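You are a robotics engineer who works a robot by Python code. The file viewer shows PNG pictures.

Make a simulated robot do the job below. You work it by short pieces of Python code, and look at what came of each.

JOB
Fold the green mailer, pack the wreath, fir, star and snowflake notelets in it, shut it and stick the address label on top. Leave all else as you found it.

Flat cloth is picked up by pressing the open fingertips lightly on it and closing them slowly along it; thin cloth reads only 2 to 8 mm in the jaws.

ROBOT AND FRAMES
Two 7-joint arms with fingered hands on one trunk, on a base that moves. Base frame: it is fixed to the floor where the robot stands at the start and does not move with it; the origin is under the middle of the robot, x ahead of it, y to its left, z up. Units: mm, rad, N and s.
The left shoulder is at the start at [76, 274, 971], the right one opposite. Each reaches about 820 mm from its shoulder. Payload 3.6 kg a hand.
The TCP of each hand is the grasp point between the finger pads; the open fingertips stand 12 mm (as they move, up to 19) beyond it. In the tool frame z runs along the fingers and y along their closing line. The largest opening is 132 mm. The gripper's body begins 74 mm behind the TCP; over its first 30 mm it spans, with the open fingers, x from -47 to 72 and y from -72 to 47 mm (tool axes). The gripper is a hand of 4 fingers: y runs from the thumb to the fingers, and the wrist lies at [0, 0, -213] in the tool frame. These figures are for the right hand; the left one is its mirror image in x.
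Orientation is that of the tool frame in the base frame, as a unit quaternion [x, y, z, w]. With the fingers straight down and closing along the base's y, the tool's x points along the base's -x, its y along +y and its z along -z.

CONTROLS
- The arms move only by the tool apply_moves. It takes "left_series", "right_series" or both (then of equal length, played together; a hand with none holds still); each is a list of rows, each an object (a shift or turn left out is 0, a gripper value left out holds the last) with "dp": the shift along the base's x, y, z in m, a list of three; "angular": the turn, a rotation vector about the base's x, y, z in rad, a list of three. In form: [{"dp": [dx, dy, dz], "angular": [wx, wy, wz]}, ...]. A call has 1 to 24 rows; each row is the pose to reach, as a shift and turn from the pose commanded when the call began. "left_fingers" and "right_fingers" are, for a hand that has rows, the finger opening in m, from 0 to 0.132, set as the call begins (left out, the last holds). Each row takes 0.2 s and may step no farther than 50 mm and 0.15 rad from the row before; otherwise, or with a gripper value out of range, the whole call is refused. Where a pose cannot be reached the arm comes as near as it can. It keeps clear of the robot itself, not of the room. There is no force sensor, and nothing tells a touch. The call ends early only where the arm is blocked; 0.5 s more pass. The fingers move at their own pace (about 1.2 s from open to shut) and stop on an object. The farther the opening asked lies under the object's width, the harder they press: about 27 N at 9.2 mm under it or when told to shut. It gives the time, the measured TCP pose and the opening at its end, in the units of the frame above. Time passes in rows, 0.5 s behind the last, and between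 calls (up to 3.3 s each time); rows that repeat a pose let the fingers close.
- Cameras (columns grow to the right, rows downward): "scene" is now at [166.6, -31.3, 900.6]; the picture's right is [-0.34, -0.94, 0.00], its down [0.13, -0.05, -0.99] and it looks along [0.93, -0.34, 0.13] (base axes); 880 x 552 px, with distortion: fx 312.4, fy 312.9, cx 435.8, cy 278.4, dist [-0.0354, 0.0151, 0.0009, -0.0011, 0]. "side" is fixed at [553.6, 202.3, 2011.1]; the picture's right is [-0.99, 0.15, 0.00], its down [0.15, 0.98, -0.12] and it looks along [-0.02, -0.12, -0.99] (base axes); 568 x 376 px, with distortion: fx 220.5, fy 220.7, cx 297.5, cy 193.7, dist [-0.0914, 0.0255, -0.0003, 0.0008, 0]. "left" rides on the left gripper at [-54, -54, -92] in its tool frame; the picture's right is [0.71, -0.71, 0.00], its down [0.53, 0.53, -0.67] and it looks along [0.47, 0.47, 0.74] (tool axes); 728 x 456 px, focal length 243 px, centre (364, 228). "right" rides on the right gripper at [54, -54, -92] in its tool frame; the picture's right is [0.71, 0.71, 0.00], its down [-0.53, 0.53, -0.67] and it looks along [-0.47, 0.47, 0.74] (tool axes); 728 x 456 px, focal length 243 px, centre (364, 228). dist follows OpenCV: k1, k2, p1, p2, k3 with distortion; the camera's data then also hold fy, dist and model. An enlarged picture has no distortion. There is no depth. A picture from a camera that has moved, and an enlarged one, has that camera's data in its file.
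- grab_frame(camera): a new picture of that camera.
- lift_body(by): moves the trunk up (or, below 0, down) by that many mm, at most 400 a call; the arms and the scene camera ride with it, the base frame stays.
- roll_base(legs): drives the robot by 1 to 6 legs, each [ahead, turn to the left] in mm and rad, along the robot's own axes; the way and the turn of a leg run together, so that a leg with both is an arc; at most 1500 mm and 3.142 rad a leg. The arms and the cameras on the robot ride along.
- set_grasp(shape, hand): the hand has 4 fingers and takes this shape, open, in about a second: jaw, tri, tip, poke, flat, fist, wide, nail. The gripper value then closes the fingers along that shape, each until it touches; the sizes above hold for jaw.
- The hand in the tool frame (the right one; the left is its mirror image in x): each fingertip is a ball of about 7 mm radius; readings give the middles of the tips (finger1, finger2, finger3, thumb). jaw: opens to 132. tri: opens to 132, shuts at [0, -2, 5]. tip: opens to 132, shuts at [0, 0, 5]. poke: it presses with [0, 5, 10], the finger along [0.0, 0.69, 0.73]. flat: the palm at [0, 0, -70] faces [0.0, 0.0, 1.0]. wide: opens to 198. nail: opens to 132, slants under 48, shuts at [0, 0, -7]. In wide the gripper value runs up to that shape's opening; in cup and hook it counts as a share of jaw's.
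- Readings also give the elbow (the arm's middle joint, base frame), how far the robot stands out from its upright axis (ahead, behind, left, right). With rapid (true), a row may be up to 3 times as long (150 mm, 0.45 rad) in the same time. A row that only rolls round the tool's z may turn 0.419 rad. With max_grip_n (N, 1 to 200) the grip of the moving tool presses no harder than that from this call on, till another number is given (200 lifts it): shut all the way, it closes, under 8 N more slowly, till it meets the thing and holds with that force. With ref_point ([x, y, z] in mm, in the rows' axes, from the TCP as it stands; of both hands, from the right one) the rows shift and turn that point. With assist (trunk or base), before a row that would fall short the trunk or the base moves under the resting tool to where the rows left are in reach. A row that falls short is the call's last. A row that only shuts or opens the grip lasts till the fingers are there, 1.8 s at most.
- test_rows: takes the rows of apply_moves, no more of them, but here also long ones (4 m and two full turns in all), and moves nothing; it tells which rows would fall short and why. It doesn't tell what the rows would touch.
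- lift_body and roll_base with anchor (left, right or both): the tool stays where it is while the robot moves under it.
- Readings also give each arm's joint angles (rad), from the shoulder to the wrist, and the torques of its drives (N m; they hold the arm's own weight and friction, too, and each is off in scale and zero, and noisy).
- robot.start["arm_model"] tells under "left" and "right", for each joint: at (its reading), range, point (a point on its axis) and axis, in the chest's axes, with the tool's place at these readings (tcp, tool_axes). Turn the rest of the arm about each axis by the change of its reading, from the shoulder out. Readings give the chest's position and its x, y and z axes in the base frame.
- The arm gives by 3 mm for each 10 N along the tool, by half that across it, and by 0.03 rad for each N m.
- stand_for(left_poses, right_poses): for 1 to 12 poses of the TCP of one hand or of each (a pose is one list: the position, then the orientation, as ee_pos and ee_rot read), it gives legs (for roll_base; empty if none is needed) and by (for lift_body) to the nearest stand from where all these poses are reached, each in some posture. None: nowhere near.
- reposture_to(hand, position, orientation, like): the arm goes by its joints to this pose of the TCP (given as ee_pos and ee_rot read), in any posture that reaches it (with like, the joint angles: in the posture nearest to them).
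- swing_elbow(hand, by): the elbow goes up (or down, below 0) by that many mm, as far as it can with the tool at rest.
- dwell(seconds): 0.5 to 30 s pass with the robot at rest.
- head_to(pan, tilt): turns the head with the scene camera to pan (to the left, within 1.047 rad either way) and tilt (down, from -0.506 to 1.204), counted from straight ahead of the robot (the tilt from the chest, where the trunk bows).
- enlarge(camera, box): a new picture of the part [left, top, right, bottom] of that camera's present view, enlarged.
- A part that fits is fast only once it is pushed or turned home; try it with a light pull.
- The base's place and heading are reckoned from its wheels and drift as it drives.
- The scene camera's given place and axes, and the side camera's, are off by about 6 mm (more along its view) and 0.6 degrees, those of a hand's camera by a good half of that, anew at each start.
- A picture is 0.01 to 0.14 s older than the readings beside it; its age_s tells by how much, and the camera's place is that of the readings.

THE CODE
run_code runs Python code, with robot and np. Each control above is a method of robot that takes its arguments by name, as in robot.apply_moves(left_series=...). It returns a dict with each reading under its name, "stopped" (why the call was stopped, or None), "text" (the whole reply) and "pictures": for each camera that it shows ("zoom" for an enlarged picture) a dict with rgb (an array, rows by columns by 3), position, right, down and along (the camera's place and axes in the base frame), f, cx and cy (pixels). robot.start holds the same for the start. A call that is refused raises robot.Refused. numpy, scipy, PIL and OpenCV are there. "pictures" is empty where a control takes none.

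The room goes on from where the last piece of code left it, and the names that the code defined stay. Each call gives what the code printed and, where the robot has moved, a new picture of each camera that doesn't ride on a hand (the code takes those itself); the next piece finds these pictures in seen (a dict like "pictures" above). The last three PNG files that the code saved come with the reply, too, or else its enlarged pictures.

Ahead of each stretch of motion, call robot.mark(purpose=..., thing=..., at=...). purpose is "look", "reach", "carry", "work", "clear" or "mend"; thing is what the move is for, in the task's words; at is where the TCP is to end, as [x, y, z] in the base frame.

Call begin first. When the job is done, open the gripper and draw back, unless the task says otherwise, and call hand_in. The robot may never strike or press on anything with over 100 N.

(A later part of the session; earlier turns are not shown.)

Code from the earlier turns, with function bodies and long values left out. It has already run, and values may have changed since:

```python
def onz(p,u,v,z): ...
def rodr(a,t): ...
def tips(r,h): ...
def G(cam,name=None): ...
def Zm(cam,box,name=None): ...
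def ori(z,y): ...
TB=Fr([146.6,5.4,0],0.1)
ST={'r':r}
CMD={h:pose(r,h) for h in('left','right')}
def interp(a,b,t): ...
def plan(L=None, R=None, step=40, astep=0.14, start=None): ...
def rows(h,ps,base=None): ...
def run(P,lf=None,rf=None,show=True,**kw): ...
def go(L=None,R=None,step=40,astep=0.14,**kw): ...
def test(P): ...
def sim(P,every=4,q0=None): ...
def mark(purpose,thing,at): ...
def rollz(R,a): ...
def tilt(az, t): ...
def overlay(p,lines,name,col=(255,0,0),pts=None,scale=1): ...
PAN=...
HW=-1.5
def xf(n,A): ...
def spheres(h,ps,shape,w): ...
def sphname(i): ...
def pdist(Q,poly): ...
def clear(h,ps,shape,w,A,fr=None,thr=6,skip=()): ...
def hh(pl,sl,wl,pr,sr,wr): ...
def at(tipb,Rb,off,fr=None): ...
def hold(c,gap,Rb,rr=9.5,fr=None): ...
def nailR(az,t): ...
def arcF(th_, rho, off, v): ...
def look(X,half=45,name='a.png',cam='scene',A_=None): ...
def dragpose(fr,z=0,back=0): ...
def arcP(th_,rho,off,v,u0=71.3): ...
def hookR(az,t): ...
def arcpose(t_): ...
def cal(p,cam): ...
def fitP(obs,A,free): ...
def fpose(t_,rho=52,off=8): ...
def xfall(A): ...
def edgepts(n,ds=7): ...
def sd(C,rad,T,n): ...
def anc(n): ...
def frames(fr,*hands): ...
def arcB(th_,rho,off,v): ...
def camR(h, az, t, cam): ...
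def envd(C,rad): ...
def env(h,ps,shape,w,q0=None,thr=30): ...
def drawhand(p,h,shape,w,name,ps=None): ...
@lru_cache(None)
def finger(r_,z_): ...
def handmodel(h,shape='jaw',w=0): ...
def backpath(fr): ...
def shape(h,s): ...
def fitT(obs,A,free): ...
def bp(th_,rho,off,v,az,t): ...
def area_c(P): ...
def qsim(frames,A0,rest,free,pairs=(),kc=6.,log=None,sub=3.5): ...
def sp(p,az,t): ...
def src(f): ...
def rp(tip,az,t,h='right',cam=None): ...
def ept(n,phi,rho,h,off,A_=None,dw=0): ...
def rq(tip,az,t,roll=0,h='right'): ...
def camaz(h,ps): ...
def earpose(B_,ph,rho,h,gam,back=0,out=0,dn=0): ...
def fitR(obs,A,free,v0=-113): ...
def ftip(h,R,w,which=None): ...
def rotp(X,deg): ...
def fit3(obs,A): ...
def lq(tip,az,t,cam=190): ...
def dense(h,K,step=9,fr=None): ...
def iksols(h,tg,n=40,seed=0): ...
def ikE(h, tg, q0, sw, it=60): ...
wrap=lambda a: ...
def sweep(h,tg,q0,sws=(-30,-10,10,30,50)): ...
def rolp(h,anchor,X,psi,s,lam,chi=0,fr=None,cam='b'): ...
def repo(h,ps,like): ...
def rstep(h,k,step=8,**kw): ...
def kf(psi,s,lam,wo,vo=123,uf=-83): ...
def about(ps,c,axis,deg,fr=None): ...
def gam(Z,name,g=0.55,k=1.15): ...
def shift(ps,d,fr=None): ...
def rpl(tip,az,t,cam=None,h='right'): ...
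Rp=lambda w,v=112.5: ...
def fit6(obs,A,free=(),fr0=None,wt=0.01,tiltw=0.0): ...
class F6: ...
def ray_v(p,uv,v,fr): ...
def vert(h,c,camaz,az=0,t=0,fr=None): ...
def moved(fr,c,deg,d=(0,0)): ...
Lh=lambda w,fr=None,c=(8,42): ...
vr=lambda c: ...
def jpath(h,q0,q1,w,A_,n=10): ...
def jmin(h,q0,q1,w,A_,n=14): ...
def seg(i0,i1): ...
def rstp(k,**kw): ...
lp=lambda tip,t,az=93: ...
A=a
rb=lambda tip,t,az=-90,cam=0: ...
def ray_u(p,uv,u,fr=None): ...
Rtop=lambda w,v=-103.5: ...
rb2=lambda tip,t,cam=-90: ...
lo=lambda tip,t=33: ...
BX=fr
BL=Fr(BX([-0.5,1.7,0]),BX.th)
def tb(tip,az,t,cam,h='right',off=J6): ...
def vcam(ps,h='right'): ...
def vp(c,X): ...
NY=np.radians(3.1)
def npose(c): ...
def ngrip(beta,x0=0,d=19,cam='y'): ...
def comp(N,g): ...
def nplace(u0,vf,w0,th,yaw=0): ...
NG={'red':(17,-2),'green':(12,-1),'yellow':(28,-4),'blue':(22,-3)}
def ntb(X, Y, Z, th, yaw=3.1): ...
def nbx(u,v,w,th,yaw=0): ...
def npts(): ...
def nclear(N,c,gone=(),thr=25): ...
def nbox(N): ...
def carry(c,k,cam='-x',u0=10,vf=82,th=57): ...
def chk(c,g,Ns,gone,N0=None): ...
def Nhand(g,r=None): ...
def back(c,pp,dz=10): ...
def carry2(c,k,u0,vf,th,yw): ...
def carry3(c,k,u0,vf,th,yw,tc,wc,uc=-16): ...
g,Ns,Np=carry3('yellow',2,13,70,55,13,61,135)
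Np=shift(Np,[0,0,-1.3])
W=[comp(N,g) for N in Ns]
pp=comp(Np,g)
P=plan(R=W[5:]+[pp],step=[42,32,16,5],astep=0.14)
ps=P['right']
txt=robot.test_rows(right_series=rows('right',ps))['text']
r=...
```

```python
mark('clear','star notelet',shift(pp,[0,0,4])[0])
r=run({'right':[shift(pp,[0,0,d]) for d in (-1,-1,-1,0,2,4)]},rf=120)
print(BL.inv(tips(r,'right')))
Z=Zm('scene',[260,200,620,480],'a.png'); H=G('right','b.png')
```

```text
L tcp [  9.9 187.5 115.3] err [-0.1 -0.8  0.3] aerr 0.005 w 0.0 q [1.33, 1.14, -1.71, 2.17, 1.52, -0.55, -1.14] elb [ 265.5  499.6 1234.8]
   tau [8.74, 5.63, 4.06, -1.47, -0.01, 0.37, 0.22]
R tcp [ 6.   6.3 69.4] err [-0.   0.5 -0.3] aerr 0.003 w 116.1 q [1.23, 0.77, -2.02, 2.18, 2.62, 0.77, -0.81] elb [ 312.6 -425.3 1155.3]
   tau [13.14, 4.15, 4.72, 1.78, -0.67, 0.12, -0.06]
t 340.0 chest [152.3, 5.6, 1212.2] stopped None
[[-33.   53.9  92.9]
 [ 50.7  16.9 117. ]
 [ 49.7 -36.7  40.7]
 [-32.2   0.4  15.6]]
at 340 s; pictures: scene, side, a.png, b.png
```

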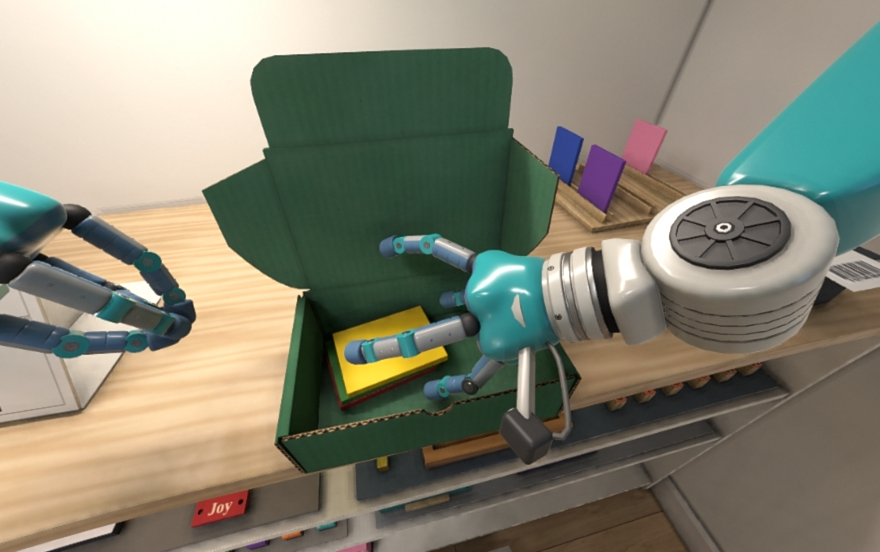

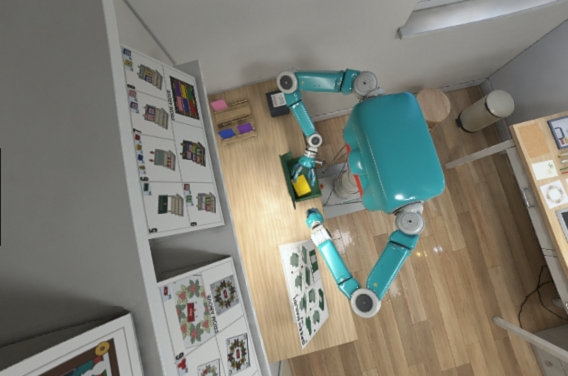

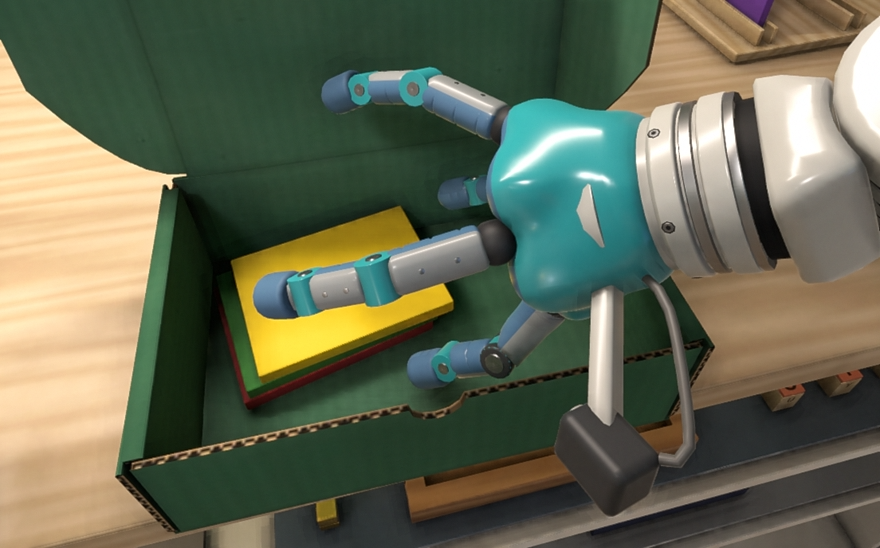

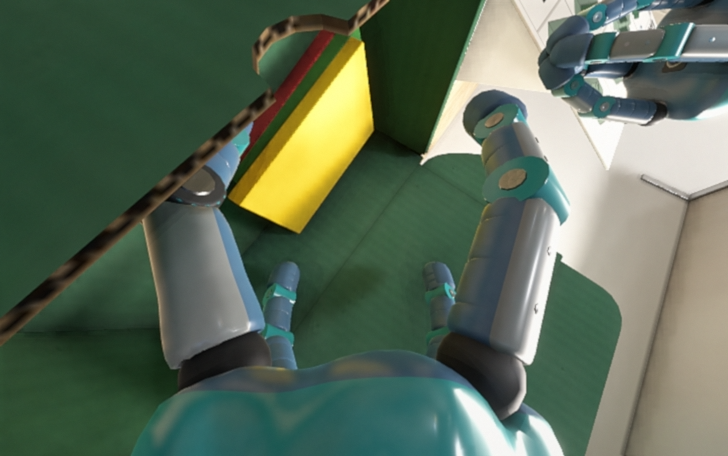

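```python
for uv in [(231,261),(400,206),(453,301),(259,375)]: print(BX.inv(onz(Z,*uv,802.8+21)))
def dpur(p_,w):
    C,rad=spheres('right',p_,'jaw',w); Q=(TB.inv(C)-[586,-388,861])@rodr([0,0,1],NY); d=(np.linalg.norm(np.maximum(abs(Q)-[37,3.8,53],0),axis=1)-rad); return '%s %.0f'%(sphname(d.argmin()),d.min())
NG['blue']=(21,-3)
g,pk,pre,W=back('blue',pp); pk=(pk[0]+TB.R@[0,-0.6,1],pk[1]); pre=(pk[0]+[0,0,44],pk[1])
q1=about(shift(pp,[-20,-50,68]),BL.inv(shift(pp,[-20,-50,68])[0]),[0,0,1],10)
W=[shift(pp,[-2,-6,42]),q1,shift(q1,[-8,-135,5])]
mid=interp(W[-1],pre,0.5); W+=[(mid[0]+TB.R@[-25,-25,35],mid[1]),(pre[0]+TB.R@[-45,0,20],pre[1]),pre]
P=plan(R=W,step=[20,35,48,48,48,30],astep=0.145); n=len(P['right']); print(n)
ws=[max(46,120-10*i) for i in range(n)]
env('right',P['right']+[pk],'jaw',ws,thr=45)
for i,(p_,w) in enumerate(zip(P['right']+[pk],ws+[46])):
    b=clear('right',p_,'jaw',w,A,thr=16); d=dpur(p_,w)
    if b or float(d.split()[-1])<45: print(i,w,b,'purple',d)
test({'right':P['right']+[pk]}); sim({'right':P['right']+[pk]},every=3)
```

```text
[49.8 88.3 21. ]
[68.5 -9.9 21. ]
[ -3.6 -23.7  21. ]
[-21.8  74.7  21. ]
17
right ik err 0.2 joint margins [1.43, 1.0, 0.51, 0.15, 0.18, 0.95, 2.17] {'notelets': '-8@17 f39', 'wallR': '29@6 arm3', 'table': '30@0 th11'}
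0 120 ['F:th5 9'] purple wrist 308
1 110 ['F:th6 16'] purple wrist 312
4 80 ['dR:f38 14'] purple f35 257
12 46 [] purple th11 32
13 46 [] purple th11 29
14 46 [] purple th11 32
15 46 [] purple f111 31
16 46 [] purple f19 39
17 46 [] purple f14 26
every row is in reach
right fingertips at the last pose, as now bent (base frame): [[819.0, -268.0, 876.0], [906.0, -255.0, 910.0], [920.0, -347.0, 910.0], [834.0, -361.0, 875.0]]
r 0 tcp [349.2 -45.8 891.5] e 0.0 [1.27, 0.8, -2.03, 2.23, 2.64, 0.78, -0.82] elb [ 313.9 -428.2 1168.3] wr [ 251.8 -201.4  999.4]
r 3 tcp [331.  -93.1 936.5] e 0.1 [1.35, 1.09, -2.05, 2.36, 2.48, 0.47, -0.79] elb [ 276.  -490.2 1223.6] wr [ 262.  -263.2 1044.4]
r 6 tcp [ 325.1 -228.2  941.5] e 0.1 [0.28, 1.52, -0.9, 2.29, 2.18, -0.24, -0.75] elb [  85.  -589.8 1183.2] wr [ 256.1 -398.4 1049.4]
r 9 tcp [ 441.7 -305.4  967.9] e 0.1 [0.83, 1.54, -1.13, 2.02, 1.87, -0.57, -0.33] elb [ 144.  -576.5 1229.6] wr [ 368.8 -424.5 1128.6]
r 12 tcp [ 560.9 -357.6  969.3] e 0.0 [1.11, 1.26, -1.21, 1.57, 1.6, -0.93, -0.28] elb [ 228.7 -532.3 1216.6] wr [ 485.4 -410.3 1161.3]
r 15 tcp [ 663.6 -384.1  951.9] e 0.0 [1.26, 0.9, -1.29, 0.96, 1.48, -1.05, -0.5] elb [ 307.8 -446.6 1197.3] wr [ 587.5 -388.1 1150.6]
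r 17 tcp [ 686.1 -384.1  897.9] e 0.1 [1.23, 0.7, -1.27, 0.61, 1.53, -0.98, -0.69] elb [ 328.  -396.3 1162.2] wr [ 609.9 -388.1 1096.6]
at 340 s; pictures: scene, side
```

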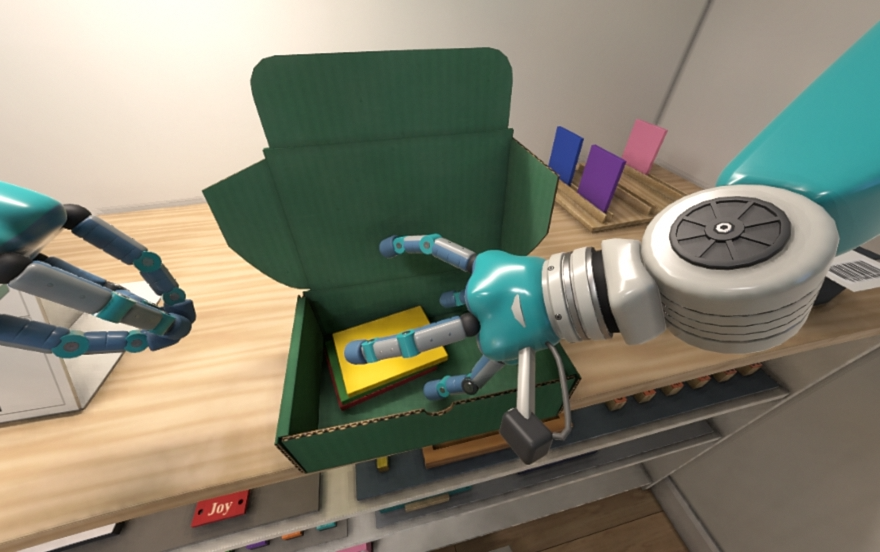

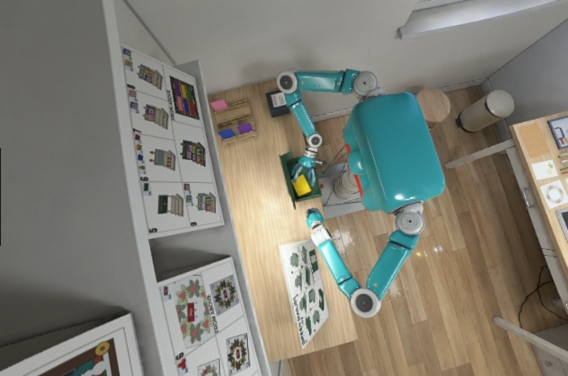

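```python
mark('reach','snowflake notelet',pk[0])
r=run(P,rf=46)
H=G('right'); overlay(H,nbox(npose('blue')),'a.png',pts=tips(ST['r'],'right'),scale=1.5)
```

```text
L tcp [  9.5 187.2 116. ] err [-0.5 -1.1  1. ] aerr 0.004 w 0.0 q [1.33, 1.14, -1.71, 2.17, 1.52, -0.55, -1.14] elb [ 265.5  499.6 1234.8]
   tau [9.18, 5.76, 3.96, -1.57, 0.01, 0.36, 0.15]
R tcp [ 337.4 -339.6  138.3] err [ 0.8  1.1 -0.8] aerr 0.004 w 46.5 q [1.25, 0.76, -1.17, 0.71, 1.44, -1.09, -0.64] elb [ 325.4 -413.2 1182.9]
   tau [19.97, 6.52, 4.08, 0.09, -0.11, 0.25, -0.08]
t 344.7 chest [152.1, 5.2, 1212.1] stopped None
at 345 s; pictures: scene, side, a.png
```

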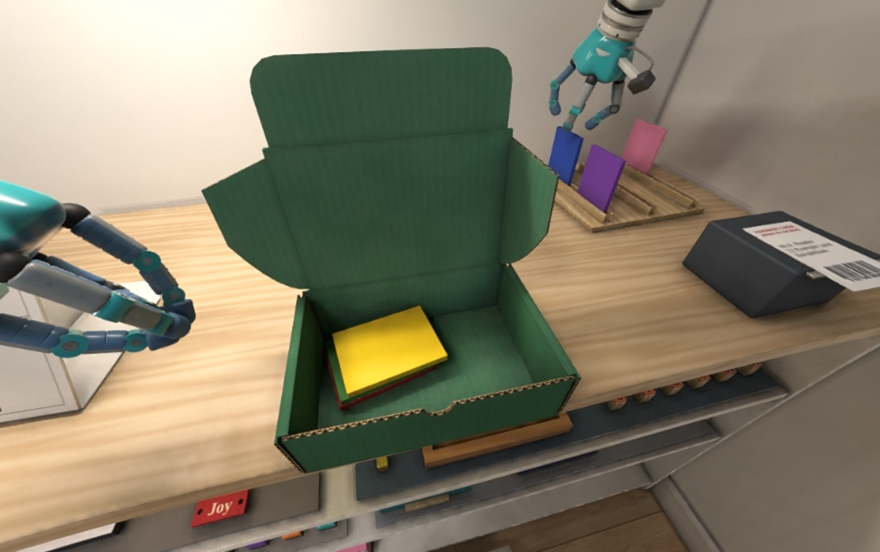

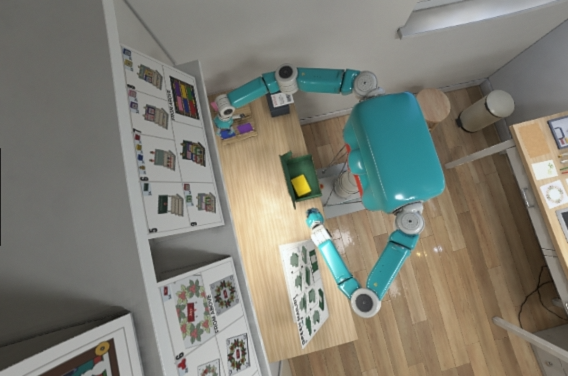

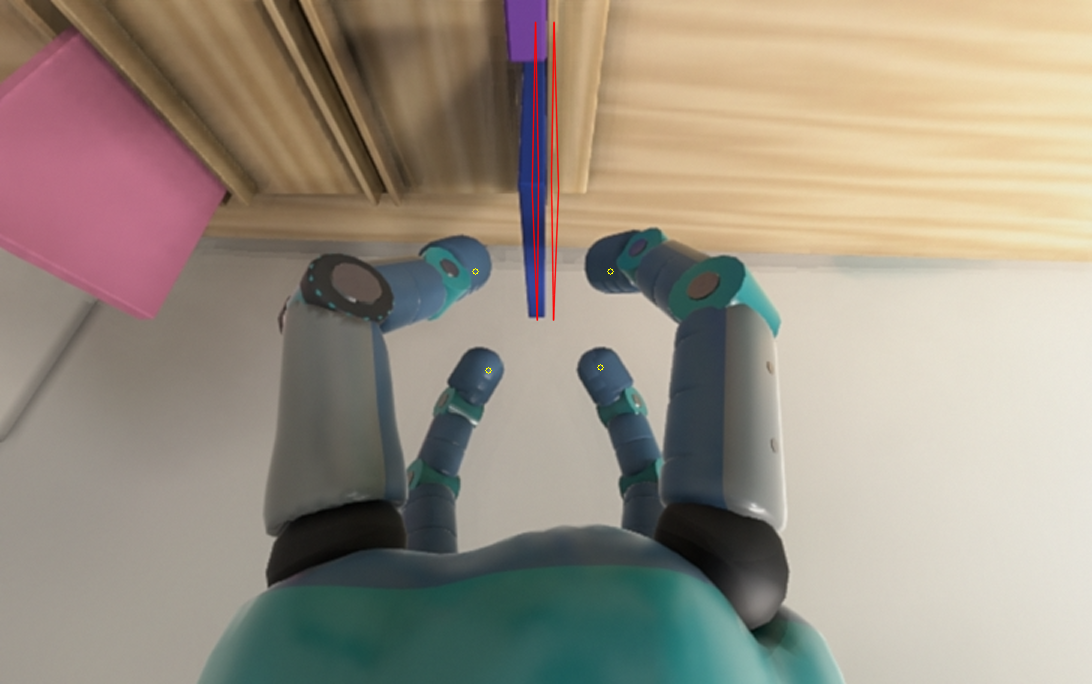

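```python
pk=(pk[0]+TB.R@[0,-1.4,0],pk[1])
r=go(R=[pk],step=15,show=False)
r=run({'right':[pk]},rf=0,max_grip_n=12)
print(np.round(r['right_fingertips'],1).tolist())
H=G('right','a.png')
g,Ns,Np=carry3('blue',3,14,66,57,7,61,137); Np=shift(Np,[0,0,-1.7]); Ns[0]=(Ns[0][0]+TB.R@[0,-2,0],Ns[0][1]); W=[comp(N,g) for N in Ns]; pp=comp(Np,g)
chk('blue',g,Ns+[Np],['red','green','yellow'])
P=plan(R=W+[pp],step=[14,26,42,45,45,42,32,16,5],astep=0.14); print(len(P['right'])); test(P); print([dpur(p_,17) for p_ in P['right'][:12]])
for d,w in zip((-1,-1,-1,0,1,2),[20,45,70,92,110,120]): print(w,clear('right',shift(pp,[0,0,d]),'jaw',w,A,thr=10),BL.inv(spheres('right',shift(pp,[0,0,d]),'jaw',w)[0][[35,47]]).round().tolist())
```

```text
L tcp [ 10.  187.3 115.2] err [ 0.  -0.9  0.2] aerr 0.005 w 0.0 q [1.33, 1.14, -1.71, 2.17, 1.52, -0.55, -1.14] elb [ 265.5  499.6 1234.8]
   tau [8.94, 5.65, 4.09, -1.56, -0.02, 0.38, 0.2]
R tcp [ 338.3 -343.3   93.7] err [ 1.7 -1.3 -1.4] aerr 0.003 w 10.6 q [1.2, 0.69, -1.16, 0.6, 1.43, -1.01, -0.71] elb [ 327.  -395.6 1156.6]
   tau [20.25, 5.88, 4.0, -0.05, -0.05, 0.26, -0.13]
t 347.5 chest [152.7, 5.5, 1212.0] stopped None
[[12.0, 0.2, 5.4], [-0.2, 11.7, 5.1], [-11.0, -0.4, 5.3], [0.7, -11.0, 4.9]]
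right ik err 0.2 joint margins [1.2, 1.01, 0.47, 0.21, 0.39, 0.91, 2.0] {'notelets': '-8@0 f310', 'wallR': '28@30 arm3'}
26
every row is in reach
right fingertips at the last pose, as now bent (base frame): [[496.0, 3.0, 876.0], [512.0, -1.0, 880.0], [512.0, -9.0, 866.0], [497.0, -6.0, 863.0]]
['f15 28', 'f16 32', 'f17 37', 'th7 34', 'th7 35', 'th7 41', 'th9 36', 'th8 42', 'th8 50', 'f38 61', 'f37 81', 'f35 110']
20 [] [[22.0, -8.0, 59.0], [0.0, -1.0, 55.0]]
45 [] [[30.0, -15.0, 54.0], [-8.0, -3.0, 46.0]]
70 [] [[38.0, -23.0, 48.0], [-16.0, -5.0, 37.0]]
92 [] [[46.0, -29.0, 44.0], [-24.0, -7.0, 30.0]]
110 [] [[52.0, -35.0, 41.0], [-30.0, -8.0, 24.0]]
120 [] [[55.0, -38.0, 40.0], [-33.0, -9.0, 21.0]]
at 347 s; pictures: scene, side, a.png
```

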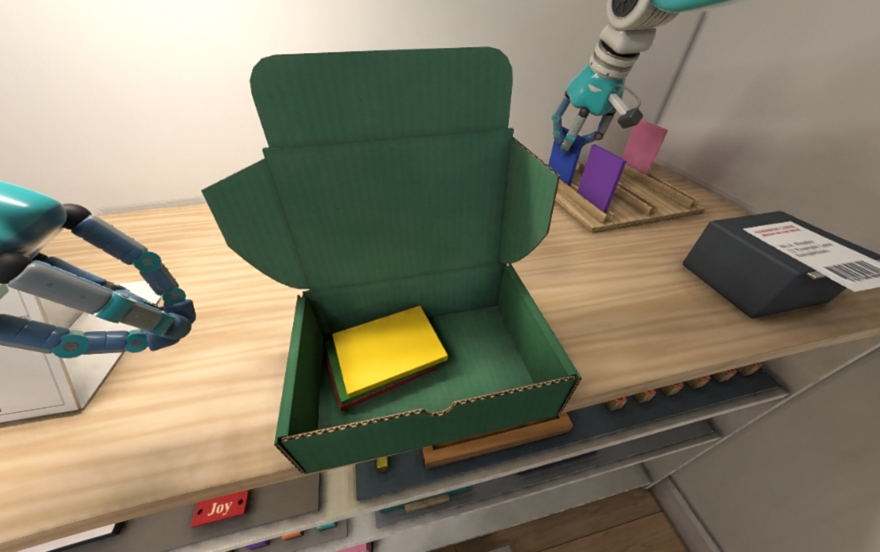

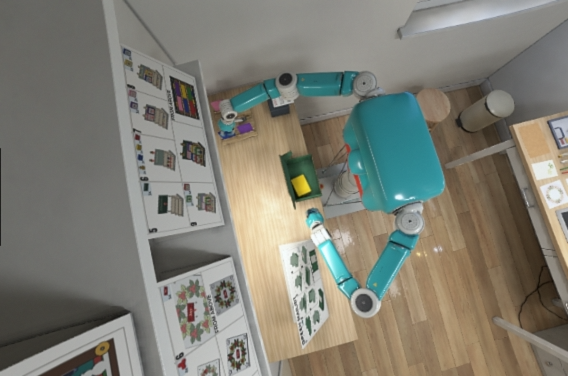

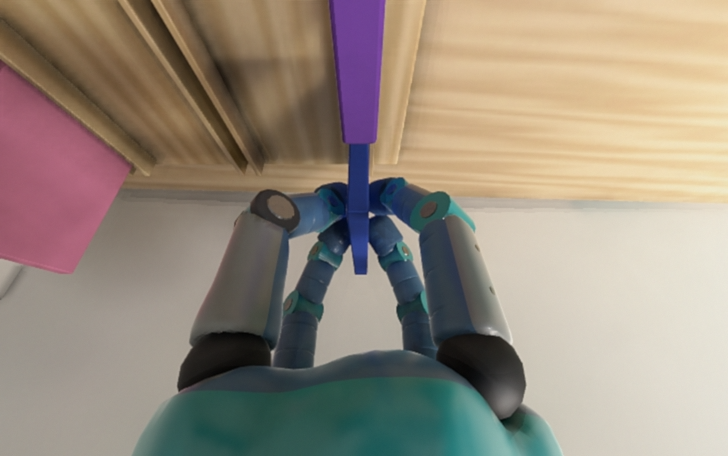

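```python
W[0]=(W[0][0]+[0,0,9],W[0][1]); W[1]=(W[1][0]+[0,0,6],W[1][1])
mark('carry','snowflake notelet',pp[0])
r=go(R=W[:5],step=[14,26,42,45,45],astep=0.14)
P=plan(R=W[5:]+[pp],step=[42,32,16,5],astep=0.14)
ps=P['right']; txt=robot.test_rows(right_series=rows('right',ps))['text']; print(txt)
if not r['stopped'] and 'every row is in reach' in txt and r['right_width']>6:
    r=run(P)
Z=Zm('scene',[260,200,620,480],'a.png'); H=G('right','b.png')
```

```text
L tcp [ 10.  187.4 115.2] err [-0.  -0.8  0.2] aerr 0.005 w 0.0 q [1.34, 1.14, -1.7, 2.17, 1.53, -0.56, -1.14] elb [ 264.9  500.5 1233.6]
   tau [9.16, 5.73, 3.89, -1.43, 0.03, 0.39, 0.19]
R tcp [ -22.3 -211.2  133.5] err [ 0.6 -0.  -0.4] aerr 0.004 w 11.4 q [0.08, 1.48, -0.66, 2.13, 2.53, -0.52, -1.05] elb [  61.2 -592.1 1165.4]
   tau [6.6, 9.23, 5.36, 1.06, 0.38, -0.07, -0.04]
t 351.1 chest [152.3, 4.1, 1209.9] stopped None
every row is in reach
right fingertips at the last pose, as now bent (base frame): [[496.0, 2.0, 876.0], [511.0, -2.0, 880.0], [512.0, -9.0, 866.0], [497.0, -6.0, 863.0]]
L tcp [  9.9 187.5 115.3] err [-0.1 -0.8  0.3] aerr 0.004 w 0.0 q [1.34, 1.14, -1.7, 2.17, 1.53, -0.56, -1.14] elb [ 264.9  500.5 1233.6]
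   tau [8.94, 5.66, 3.87, -1.6, -0.01, 0.34, 0.24]
R tcp [ 9.2 -1.3 72.2] err [ 0.5 -1.2  1.5] aerr 0.005 w 11.4 q [1.3, 0.82, -2.08, 2.13, 2.44, 0.58, -0.58] elb [ 313.4 -431.7 1175.8]
   tau [12.55, 3.51, 4.11, 1.25, -0.44, 0.0, -0.09]
t 354.2 chest [152.0, 4.0, 1210.0] stopped None
at 354 s; pictures: scene, side, a.png, b.png
```

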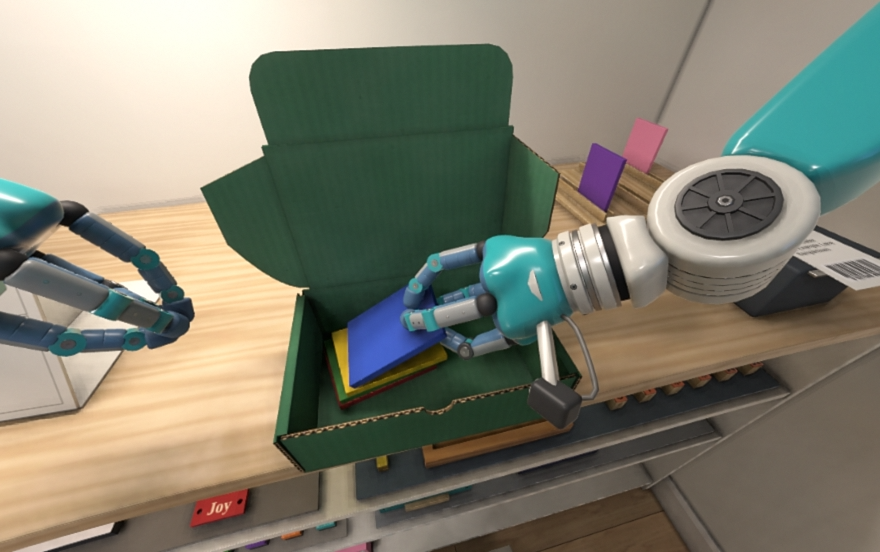

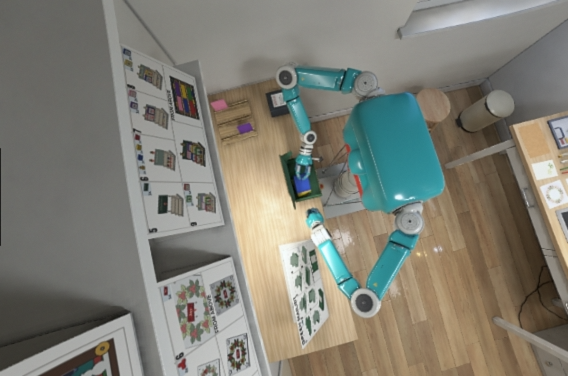

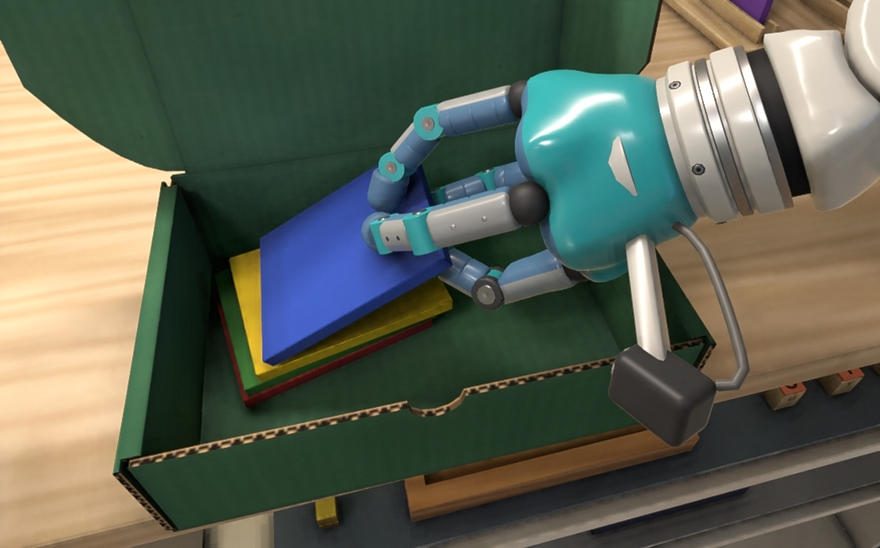

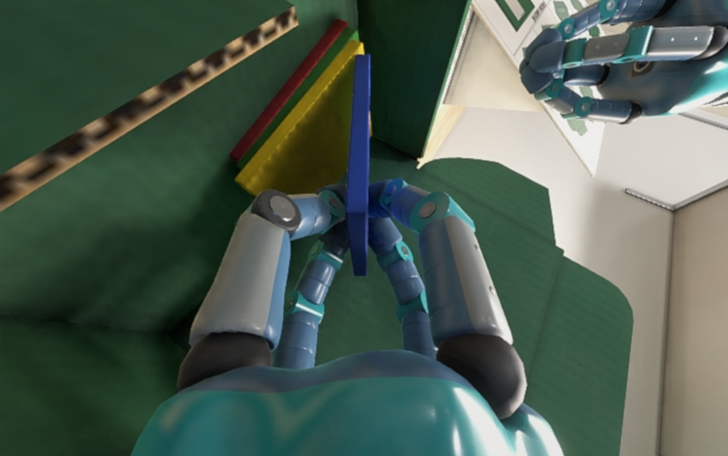

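```python
mark('clear','snowflake notelet',shift(pp,[0,2,1])[0])
r=run({'right':[shift(pp,[0,2,d]) for d in (-2,-2,-2,-1,0,1)]},rf=116)
print(BL.inv(tips(r,'right')))
Z=Zm('scene',[260,200,620,480],'a.png'); H=G('right','b.png')
```

```text
L tcp [  9.9 187.5 115.3] err [-0.1 -0.8  0.3] aerr 0.005 w 0.0 q [1.34, 1.14, -1.7, 2.17, 1.53, -0.56, -1.14] elb [ 264.9  500.5 1233.6]
   tau [8.86, 5.48, 4.09, -1.6, -0.03, 0.33, 0.2]
R tcp [10.   1.8 71.2] err [ 1.4 -0.1 -0.5] aerr 0.005 w 113.1 q [1.31, 0.81, -2.08, 2.13, 2.45, 0.58, -0.59] elb [ 315.9 -428.2 1175. ]
   tau [13.76, 4.26, 4.62, 1.78, -0.52, 0.21, -0.13]
t 355.9 chest [152.0, 4.1, 1209.9] stopped None
[[-29.9  43.4  97.9]
 [ 54.3  15.8 115.4]
 [ 54.5 -34.3  39.8]
 [-30.1  -6.   21.3]]
at 356 s; pictures: scene, side, a.png, b.png
```

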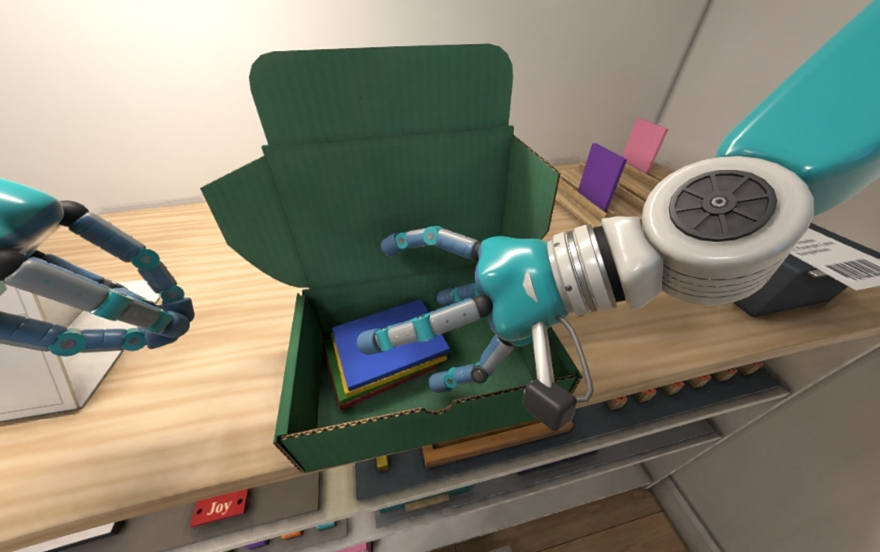

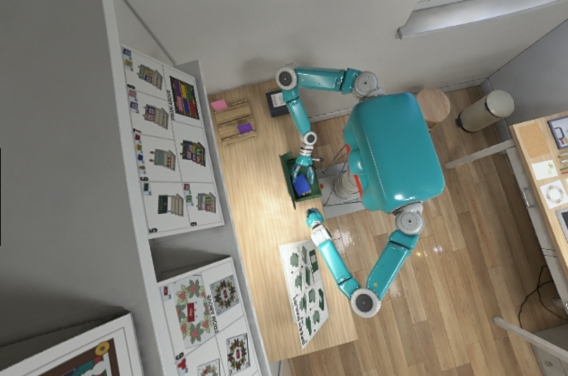

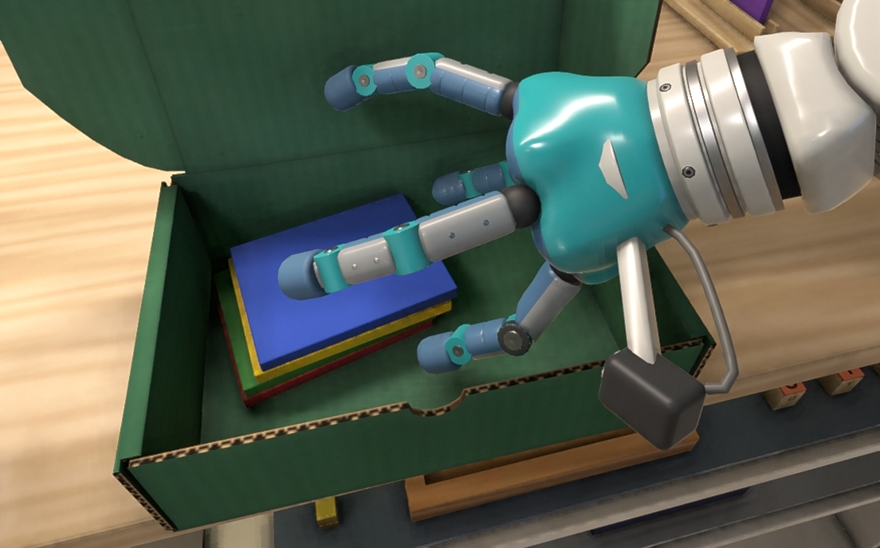

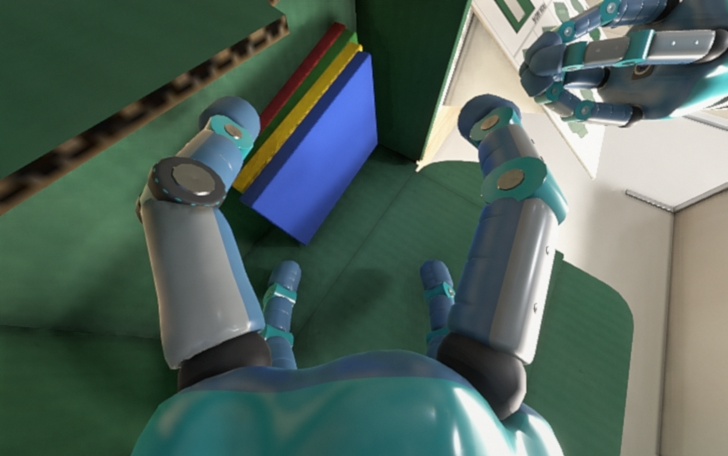

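```python
for uv in [(230,248),(402,194),(458,289),(262,364)]: print(BX.inv(onz(Z,*uv,802.8+28)))
S=G('scene'); print('scene cam',TB.inv(S['position']),HW)
def hp(h,tip,az,t,cam,W=None,k=None,fr=None):
    # jaw pose with fingertip k (or the tips' centre) at tip; az: where the wrist leans to, t: lean from vertical; cam: direction of the camera
    R=camR(h,az,t,cam); off=[0,0,5.2] if k is None else handmodel(h,'jaw',W)[12*k+11,:3]
    return at(tip,R,off,fr or BL)
src_=src(tilt); print(src_)
for az,t in [(90,0),(90,20),(90,40),(120,35),(135,45)]:
    for W_,du in [(100,-40),(46,-21)]:
        ps=hp('left',[-80+du,10,85],az,t,[0,1,0])
        mid=(shift(ps,[40,60,120])[0],ps[1])
        txt=robot.test_rows(left_series=rows('left',[mid,ps]))['text']
        print(az,t,W_,'wrist',TB.inv(ps[0]+ps[1]@[0,0,-213]),txt.split('left fingertips')[0][:400])
```

```text
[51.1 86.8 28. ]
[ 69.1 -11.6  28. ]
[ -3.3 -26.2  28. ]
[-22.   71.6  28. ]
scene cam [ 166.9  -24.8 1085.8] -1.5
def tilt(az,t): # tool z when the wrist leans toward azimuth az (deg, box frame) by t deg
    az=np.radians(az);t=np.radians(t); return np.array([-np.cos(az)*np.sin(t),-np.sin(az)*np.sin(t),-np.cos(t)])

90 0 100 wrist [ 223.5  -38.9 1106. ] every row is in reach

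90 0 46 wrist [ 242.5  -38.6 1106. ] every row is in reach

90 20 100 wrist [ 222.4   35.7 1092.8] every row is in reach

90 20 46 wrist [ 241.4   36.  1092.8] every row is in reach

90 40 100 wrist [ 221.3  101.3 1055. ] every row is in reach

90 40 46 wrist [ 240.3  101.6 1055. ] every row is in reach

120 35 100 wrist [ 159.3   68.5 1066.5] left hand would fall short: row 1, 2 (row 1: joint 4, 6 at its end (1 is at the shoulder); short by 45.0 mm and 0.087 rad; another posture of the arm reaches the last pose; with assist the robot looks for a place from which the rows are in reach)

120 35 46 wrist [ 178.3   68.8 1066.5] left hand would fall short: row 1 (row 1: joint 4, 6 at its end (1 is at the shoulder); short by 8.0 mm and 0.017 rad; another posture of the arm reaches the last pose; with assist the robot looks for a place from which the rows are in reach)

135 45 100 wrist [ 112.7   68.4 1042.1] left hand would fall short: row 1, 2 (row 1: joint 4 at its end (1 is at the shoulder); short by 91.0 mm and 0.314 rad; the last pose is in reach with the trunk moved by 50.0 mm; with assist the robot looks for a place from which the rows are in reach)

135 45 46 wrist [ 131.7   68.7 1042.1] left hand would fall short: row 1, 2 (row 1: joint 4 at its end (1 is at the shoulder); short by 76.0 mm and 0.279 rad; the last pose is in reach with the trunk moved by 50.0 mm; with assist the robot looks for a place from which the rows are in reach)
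at 356 s; pictures: scene, side
```

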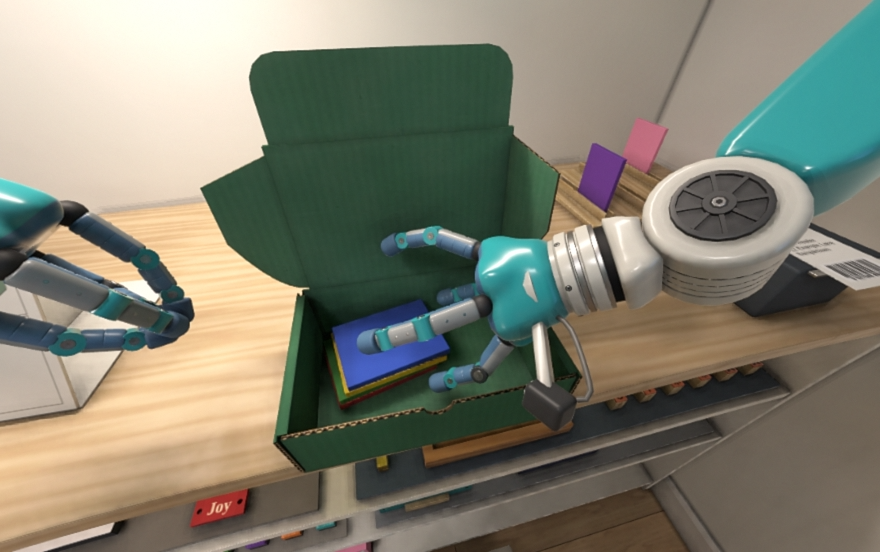

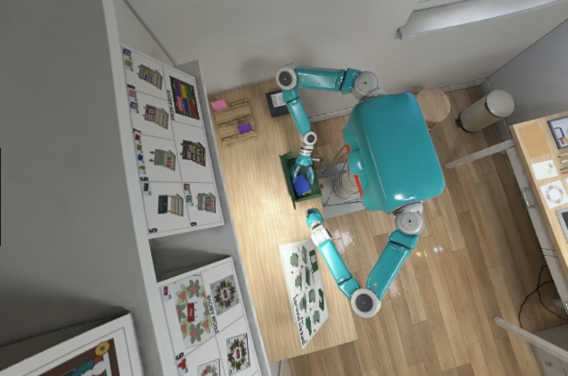

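```python
T=Zm('side',[250,100,430,260],'a.png'); print(T['rgb'].shape)
L_=[TB([[X,-300,z],[X,300,z]]) for X,z in [(100,1300),(150,1300),(200,1300)]]
overlay(T,L_,'a.png',pts=[S['position']]+[TB([37,274,1235]),TB([37,-274,1235])])
print(robot.start['text'][-1500:])
```

```text
(377, 568, 3)
time: 0.0
left_ee_pos: [354.7, -24.0, 998.6]
left_ee_rot: [0.0, 1.0, 0.0, 0.0]
left_width: 131.9
left_shape: jaw
left_fingertips: [[-73.5, 0.0, 5.2], [0.2, 72.7, 4.9], [73.2, -0.1, 5.1], [0.1, -73.2, 5.1]]
left_joint angles: [2.073, 0.421, -0.881, 1.534, -1.203, 1.974, 0.143]
left_joint torques: [10.28, 6.3, 4.14, -3.78, -0.11, -0.04, 0.2]
left_elbow: [360.5, 236.8, 1089.2]
right_ee_pos: [285.0, -305.9, 1001.2]
right_ee_rot: [-0.001, 1.0, 0.0, -0.001]
right_width: 132.2
right_shape: jaw
right_fingertips: [[72.1, 0.1, 5.1], [-0.4, 71.7, 4.8], [-71.1, 0.4, 5.4], [0.8, -72.9, 5.3]]
right_joint angles: [1.749, 1.578, -0.634, 2.192, -0.766, 2.011, 2.869]
right_joint torques: [8.44, 1.58, 3.9, -2.52, -0.04, 0.08, -0.09]
right_elbow: [197.7, -545.8, 1074.4]
trunk travel left (down, up): [-225.0, 451.0]
robot x, y, heading: [-1.6, 2.3, 0.001]
stands out: [435.0, 250.0, 341.0, 611.0]
chest position: [34.8, -0.9, 947.0]
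chest axes: [[0.9867, 0.0, -0.1623], [0.0, 1.0, 0.0], [0.1623, 0.0, 0.9867]]
head pan, tilt: [-0.349, -0.136]
at 356 s; pictures: a.png
```

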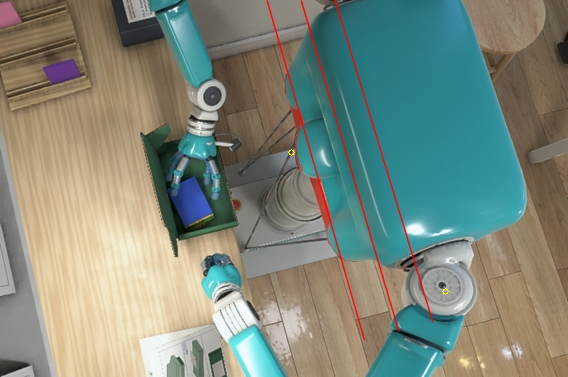

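```python
from scipy.optimize import minimize
STK=np.array([[51,87],[69,-12],[-4,-27],[-27,82],[45,99]])
def dstack(C,rad):
    return (np.hypot(pdist(C[:,:2],[tuple(x) for x in STK]),np.maximum(C[:,2]-28,0))-rad)
def pdists(C,rad,n,A):
    R,t=xf(n,A); Q=(C-t)@R; return np.hypot(pdist(Q[:,:2],PAN[n][3]),np.maximum(abs(Q[:,2]+1.5)-1.5,0))-rad
def LF(A):
    R,t=xf('lid',A); return t+R@[136.3,0,0],R      # origin on the hinge (inner face); axes h, v, d
A.update(B=85,lid=-3,dR=58,dL=2,tuck=0)
p0,R0=CMD['right']; WH=116
def mk(x): return p0+BX.R@x[:3], rodr(BX.R@x[3:],np.linalg.norm(x[3:]))@R0 if np.linalg.norm(x[3:])>1e-9 else R0
def cost(x,verbose=False):
    ps=mk(x*[10,10,10,.1,.1,.1]); C,rad=spheres('right',ps,'jaw',WH); C=BL.inv(C); c=0
    c+=(C[47,2]-7.5)**2; dl=pdists(C,rad,'lid',A); c+=(dl[23]-1.5)**2
    pen=lambda d,m: (np.minimum(d-m,0)**2).sum()
    oth=np.ones(58,bool); oth[45:48]=False; c+=pen((C[:,2]-rad)[oth],5)
    for n in ['F','B','oR','sR','iR','dR']: c+=pen(pdists(C,rad,n,A),9 if n!='B' else 4)
    c+=pen(dstack(C,rad),9)+pen(np.delete(dl,[21,22,23]),3)+0.01*max(C[23,1]-20,0)**2
    if verbose: print(C[[11,23,35,47]].round(),dstack(C,rad).min(),dl[23])
    return c+0.5*(x[3:]**2).sum()+0.05*(x[:3]**2).sum()
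s=minimize(cost,np.zeros(6),method='Powell'); print(s.x*[10,10,10,5.7,5.7,5.7],s.fun); cost(s.x,True)
HD=mk(s.x*[10,10,10,.1,.1,.1]); print(clear('right',HD,'jaw',WH,A,thr=12)); sim({'right':[HD]})
```

```text
[ 11.8  -2.6 -18.7  -0.4   5.7  -3.3] 0.9248071086451851
[[-14.  43.  83.]
 [ 70.  10.  93.]
 [ 60. -40.  17.]
 [-25.  -7.   8.]] 8.993195281777762 1.5669673317575246
['base:th11 0', 'B:f311 4', 'lid:f211 2', 'table:th11 3']
r 0 tcp [364.6 -49.2 855.8] e 0.0 [1.29, 0.78, -2.06, 2.06, 2.51, 0.53, -0.52] elb [ 317.4 -423.5 1168.8] wr [ 292.7 -211.9  972.7]
at 356 s; pictures: none, as the robot has not moved
```

```python
def sidepose(h,v,hh_,d,tau,W,A_,k='uf',sw=0,cam='f',fr=None):
    # X jaw from the side of the lid; fingertip k (uf,lf,ur,lr or c) at (v outward from the middle, h, d); tau: tilt up, sw: wrist swung forward
    sg=1 if h=='left' else -1; O,R=LF(A_); H_,V_,D_=R[:,0],R[:,1]*sg,R[:,2]; t,s_=np.radians([tau,sw])
    out=np.cos(t)*V_+np.sin(t)*H_; up=-np.sin(t)*V_+np.cos(t)*H_; wr=np.cos(s_)*out+np.sin(s_)*D_; f=-np.sin(s_)*out+np.cos(s_)*D_
    a=(W/2+6.6)/2**.5; off={'uf':up+f,'lf':-up+f,'ur':up-f,'lr':-up-f,'c':0*f}[k]*a
    c=O+v*V_+hh_*H_+d*D_-off; cd={'f':f,'u':up,'l':-up,'r':-f}[cam]
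    Rh=rollz(ori(-wr,-cd),np.radians(-45 if h=='right' else 45)); return at(c,Rh,[0,0,5.2],fr or BL)
def flapsim(h,ps,ws,A_,n,a0):
    a=dict(A_); al=a0; out=[]
    for p_,w in zip(ps,ws):
        C,rad=spheres(h,p_,'jaw',w); C=BL.inv(C); who=''
        while al<185:
            a[n]=al; d=pdists(C,rad,n,a)
            if d.min()>=0: break
            al+=0.5
        R,t=xf(n,a); i=d.argmin(); Q=(C[i]-t)@R; dl=pdists(C,rad,'lid',a); dt=pdists(C,rad,'tuck',a)
        print('  w %3.0f flap %5.1f by %s gap %.1f lever %.0f h %.0f side %.0f | lid %s %.0f tuck %s %.0f'%(w,al,sphname(i),d[i],abs(Q[1])-102,Q[0]-136.3,Q[2],sphname(dl.argmin()),dl.min(),sphname(dt.argmin()),dt.min()),[s for s in clear(h,p_,'jaw',w,a,thr=10,skip=(n,'lid','tuck'))])
TAU=38; WL=77
arc=[(149,100,-14),(149,100,2),(145,100,18),(136,99,32),(123,98,41),(108,97,44),(92,97,43),(78,97,40)]
LP=[sidepose('left',*x,TAU,WL,A) for x in arc]
LPin=sidepose('left',80,78,2,TAU,17,A,'c')
ps=LP+[interp(LP[-1],LPin,t) for t in(.33,.66,1)]; flapsim('left',ps,[WL]*8+[57,37,17],A,'dL',2)
app=[sidepose('left',172,112,25,45,WL,A),sidepose('left',166,112,-12,TAU+3,WL,A),LP[0]]
P=plan(L=app,step=30); print(len(P['left']))
q=env('left',P['left']+ps,'jaw',WL,thr=60); sim({'left':P['left']+ps},every=3)
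for i,p_ in enumerate(P['left']): print(i,clear('left',p_,'jaw',min(WL,20*i+15),A,thr=12))
print([hh(p_,'jaw',WL,HD,'jaw',WH) for p_ in ps[-5:]])
```

```text
w  77 flap   2.5 by f18 gap 0.0 lever 55 h 115 side -10 | lid f111 41 tuck f19 56 []
  w  77 flap  19.5 by f19 gap 0.1 lever 52 h 110 side -12 | lid f111 40 tuck f110 56 []
  w  77 flap  37.0 by f19 gap 0.2 lever 53 h 110 side -12 | lid f111 39 tuck f110 56 []
  w  77 flap  55.5 by f111 gap 0.0 lever 47 h 99 side -11 | lid f211 37 tuck f210 54 []
  w  77 flap  75.0 by f111 gap 0.3 lever 46 h 98 side -11 | lid f211 21 tuck f29 41 []
  w  77 flap  94.0 by f111 gap 0.2 lever 45 h 97 side -11 | lid f211 10 tuck f29 32 []
  w  77 flap 114.5 by f111 gap 0.4 lever 45 h 97 side -11 | lid f211 10 tuck f27 25 []
  w  77 flap 131.0 by f111 gap 0.1 lever 47 h 97 side -11 | lid f211 13 tuck f26 23 []
  w  57 flap 141.0 by f111 gap 0.2 lever 40 h 93 side -11 | lid f211 8 tuck f24 21 []
  w  37 flap 154.0 by f111 gap 0.2 lever 34 h 90 side -11 | lid f211 3 tuck f24 18 []
  w  17 flap 170.0 by f111 gap 0.0 lever 31 h 86 side -11 | lid f211 -2 tuck f24 16 []
15
left ik err 0.1 joint margins [1.62, 1.27, 0.88, 0.39, 0.32, 1.22, 1.89] {'card': '-26@14 wrist'}
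l 0 tcp [358.3 140.7 921.1] e 0.0 [1.34, 1.14, -1.69, 2.13, 1.64, -0.57, -1.11] elb [ 265.5  497.  1231.5] wr [ 360.9  258.1 1098.8]
l 3 tcp [379.4 144.  931.1] e 0.0 [1.33, 1.13, -1.64, 2.01, 1.92, -0.63, -0.97] elb [ 266.8  495.8 1230.1] wr [ 393.1  268.2 1103.5]
l 6 tcp [400.6 147.2 941. ] e 0.0 [1.32, 1.12, -1.62, 1.9, 2.14, -0.68, -0.78] elb [ 268.5  494.1 1228.5] wr [ 420.8  281.  1105.4]
l 9 tcp [421.7 150.5 950.9] e 0.0 [1.33, 1.12, -1.62, 1.81, 2.32, -0.71, -0.54] elb [ 270.4  492.  1228.9] wr [ 443.   294.7 1106.1]
l 12 tcp [454.1 149.2 954.1] e 0.0 [1.3, 1.07, -1.59, 1.66, 2.47, -0.75, -0.43] elb [ 277.9  483.7 1217.5] wr [ 471.9  305.3 1097.9]
l 15 tcp [472.7 127.7 937.2] e 0.0 [1.22, 0.97, -1.52, 1.53, 2.54, -0.76, -0.53] elb [ 288.   467.8 1185.2] wr [ 488.5  295.8 1067. ]
l 18 tcp [427.3 114.  942.6] e 0.0 [1.24, 1.04, -1.58, 1.76, 2.48, -0.61, -0.45] elb [ 277.4  482.9 1199. ] wr [ 443.   282.1 1072.4]
l 21 tcp [416.8  69.8 942.1] e 0.0 [1.3, 0.96, -1.64, 1.79, 2.44, -0.49, -0.34] elb [ 297.1  458.3 1201.7] wr [ 432.5  237.9 1072. ]
l 24 tcp [424.7  44.3 945.2] e 0.1 [1.34, 0.88, -1.65, 1.75, 2.44, -0.48, -0.3] elb [ 310.8  437.6 1202.4] wr [ 440.4  212.4 1075. ]
l 25 tcp [427.1  38.4 947. ] e 0.1 [1.35, 0.87, -1.65, 1.74, 2.44, -0.47, -0.29] elb [ 313.8  432.6 1203.2] wr [ 442.8  206.4 1076.8]
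0 []
1 []
2 []
3 []
4 []
5 []
6 ['dL:f29 11']
7 ['dL:f29 -1']
8 ['dL:f211 -2']
9 ['dL:f211 9']
10 []
11 []
12 ['dL:f111 7']
13 ['dL:f111 7']
14 ['dL:f19 -1']
['th11-f111 94', 'th11-f111 84', 'th11-f111 82', 'f111-f210 79', 'f111-f29 76']
at 356 s; pictures: none, as the robot has not moved
```

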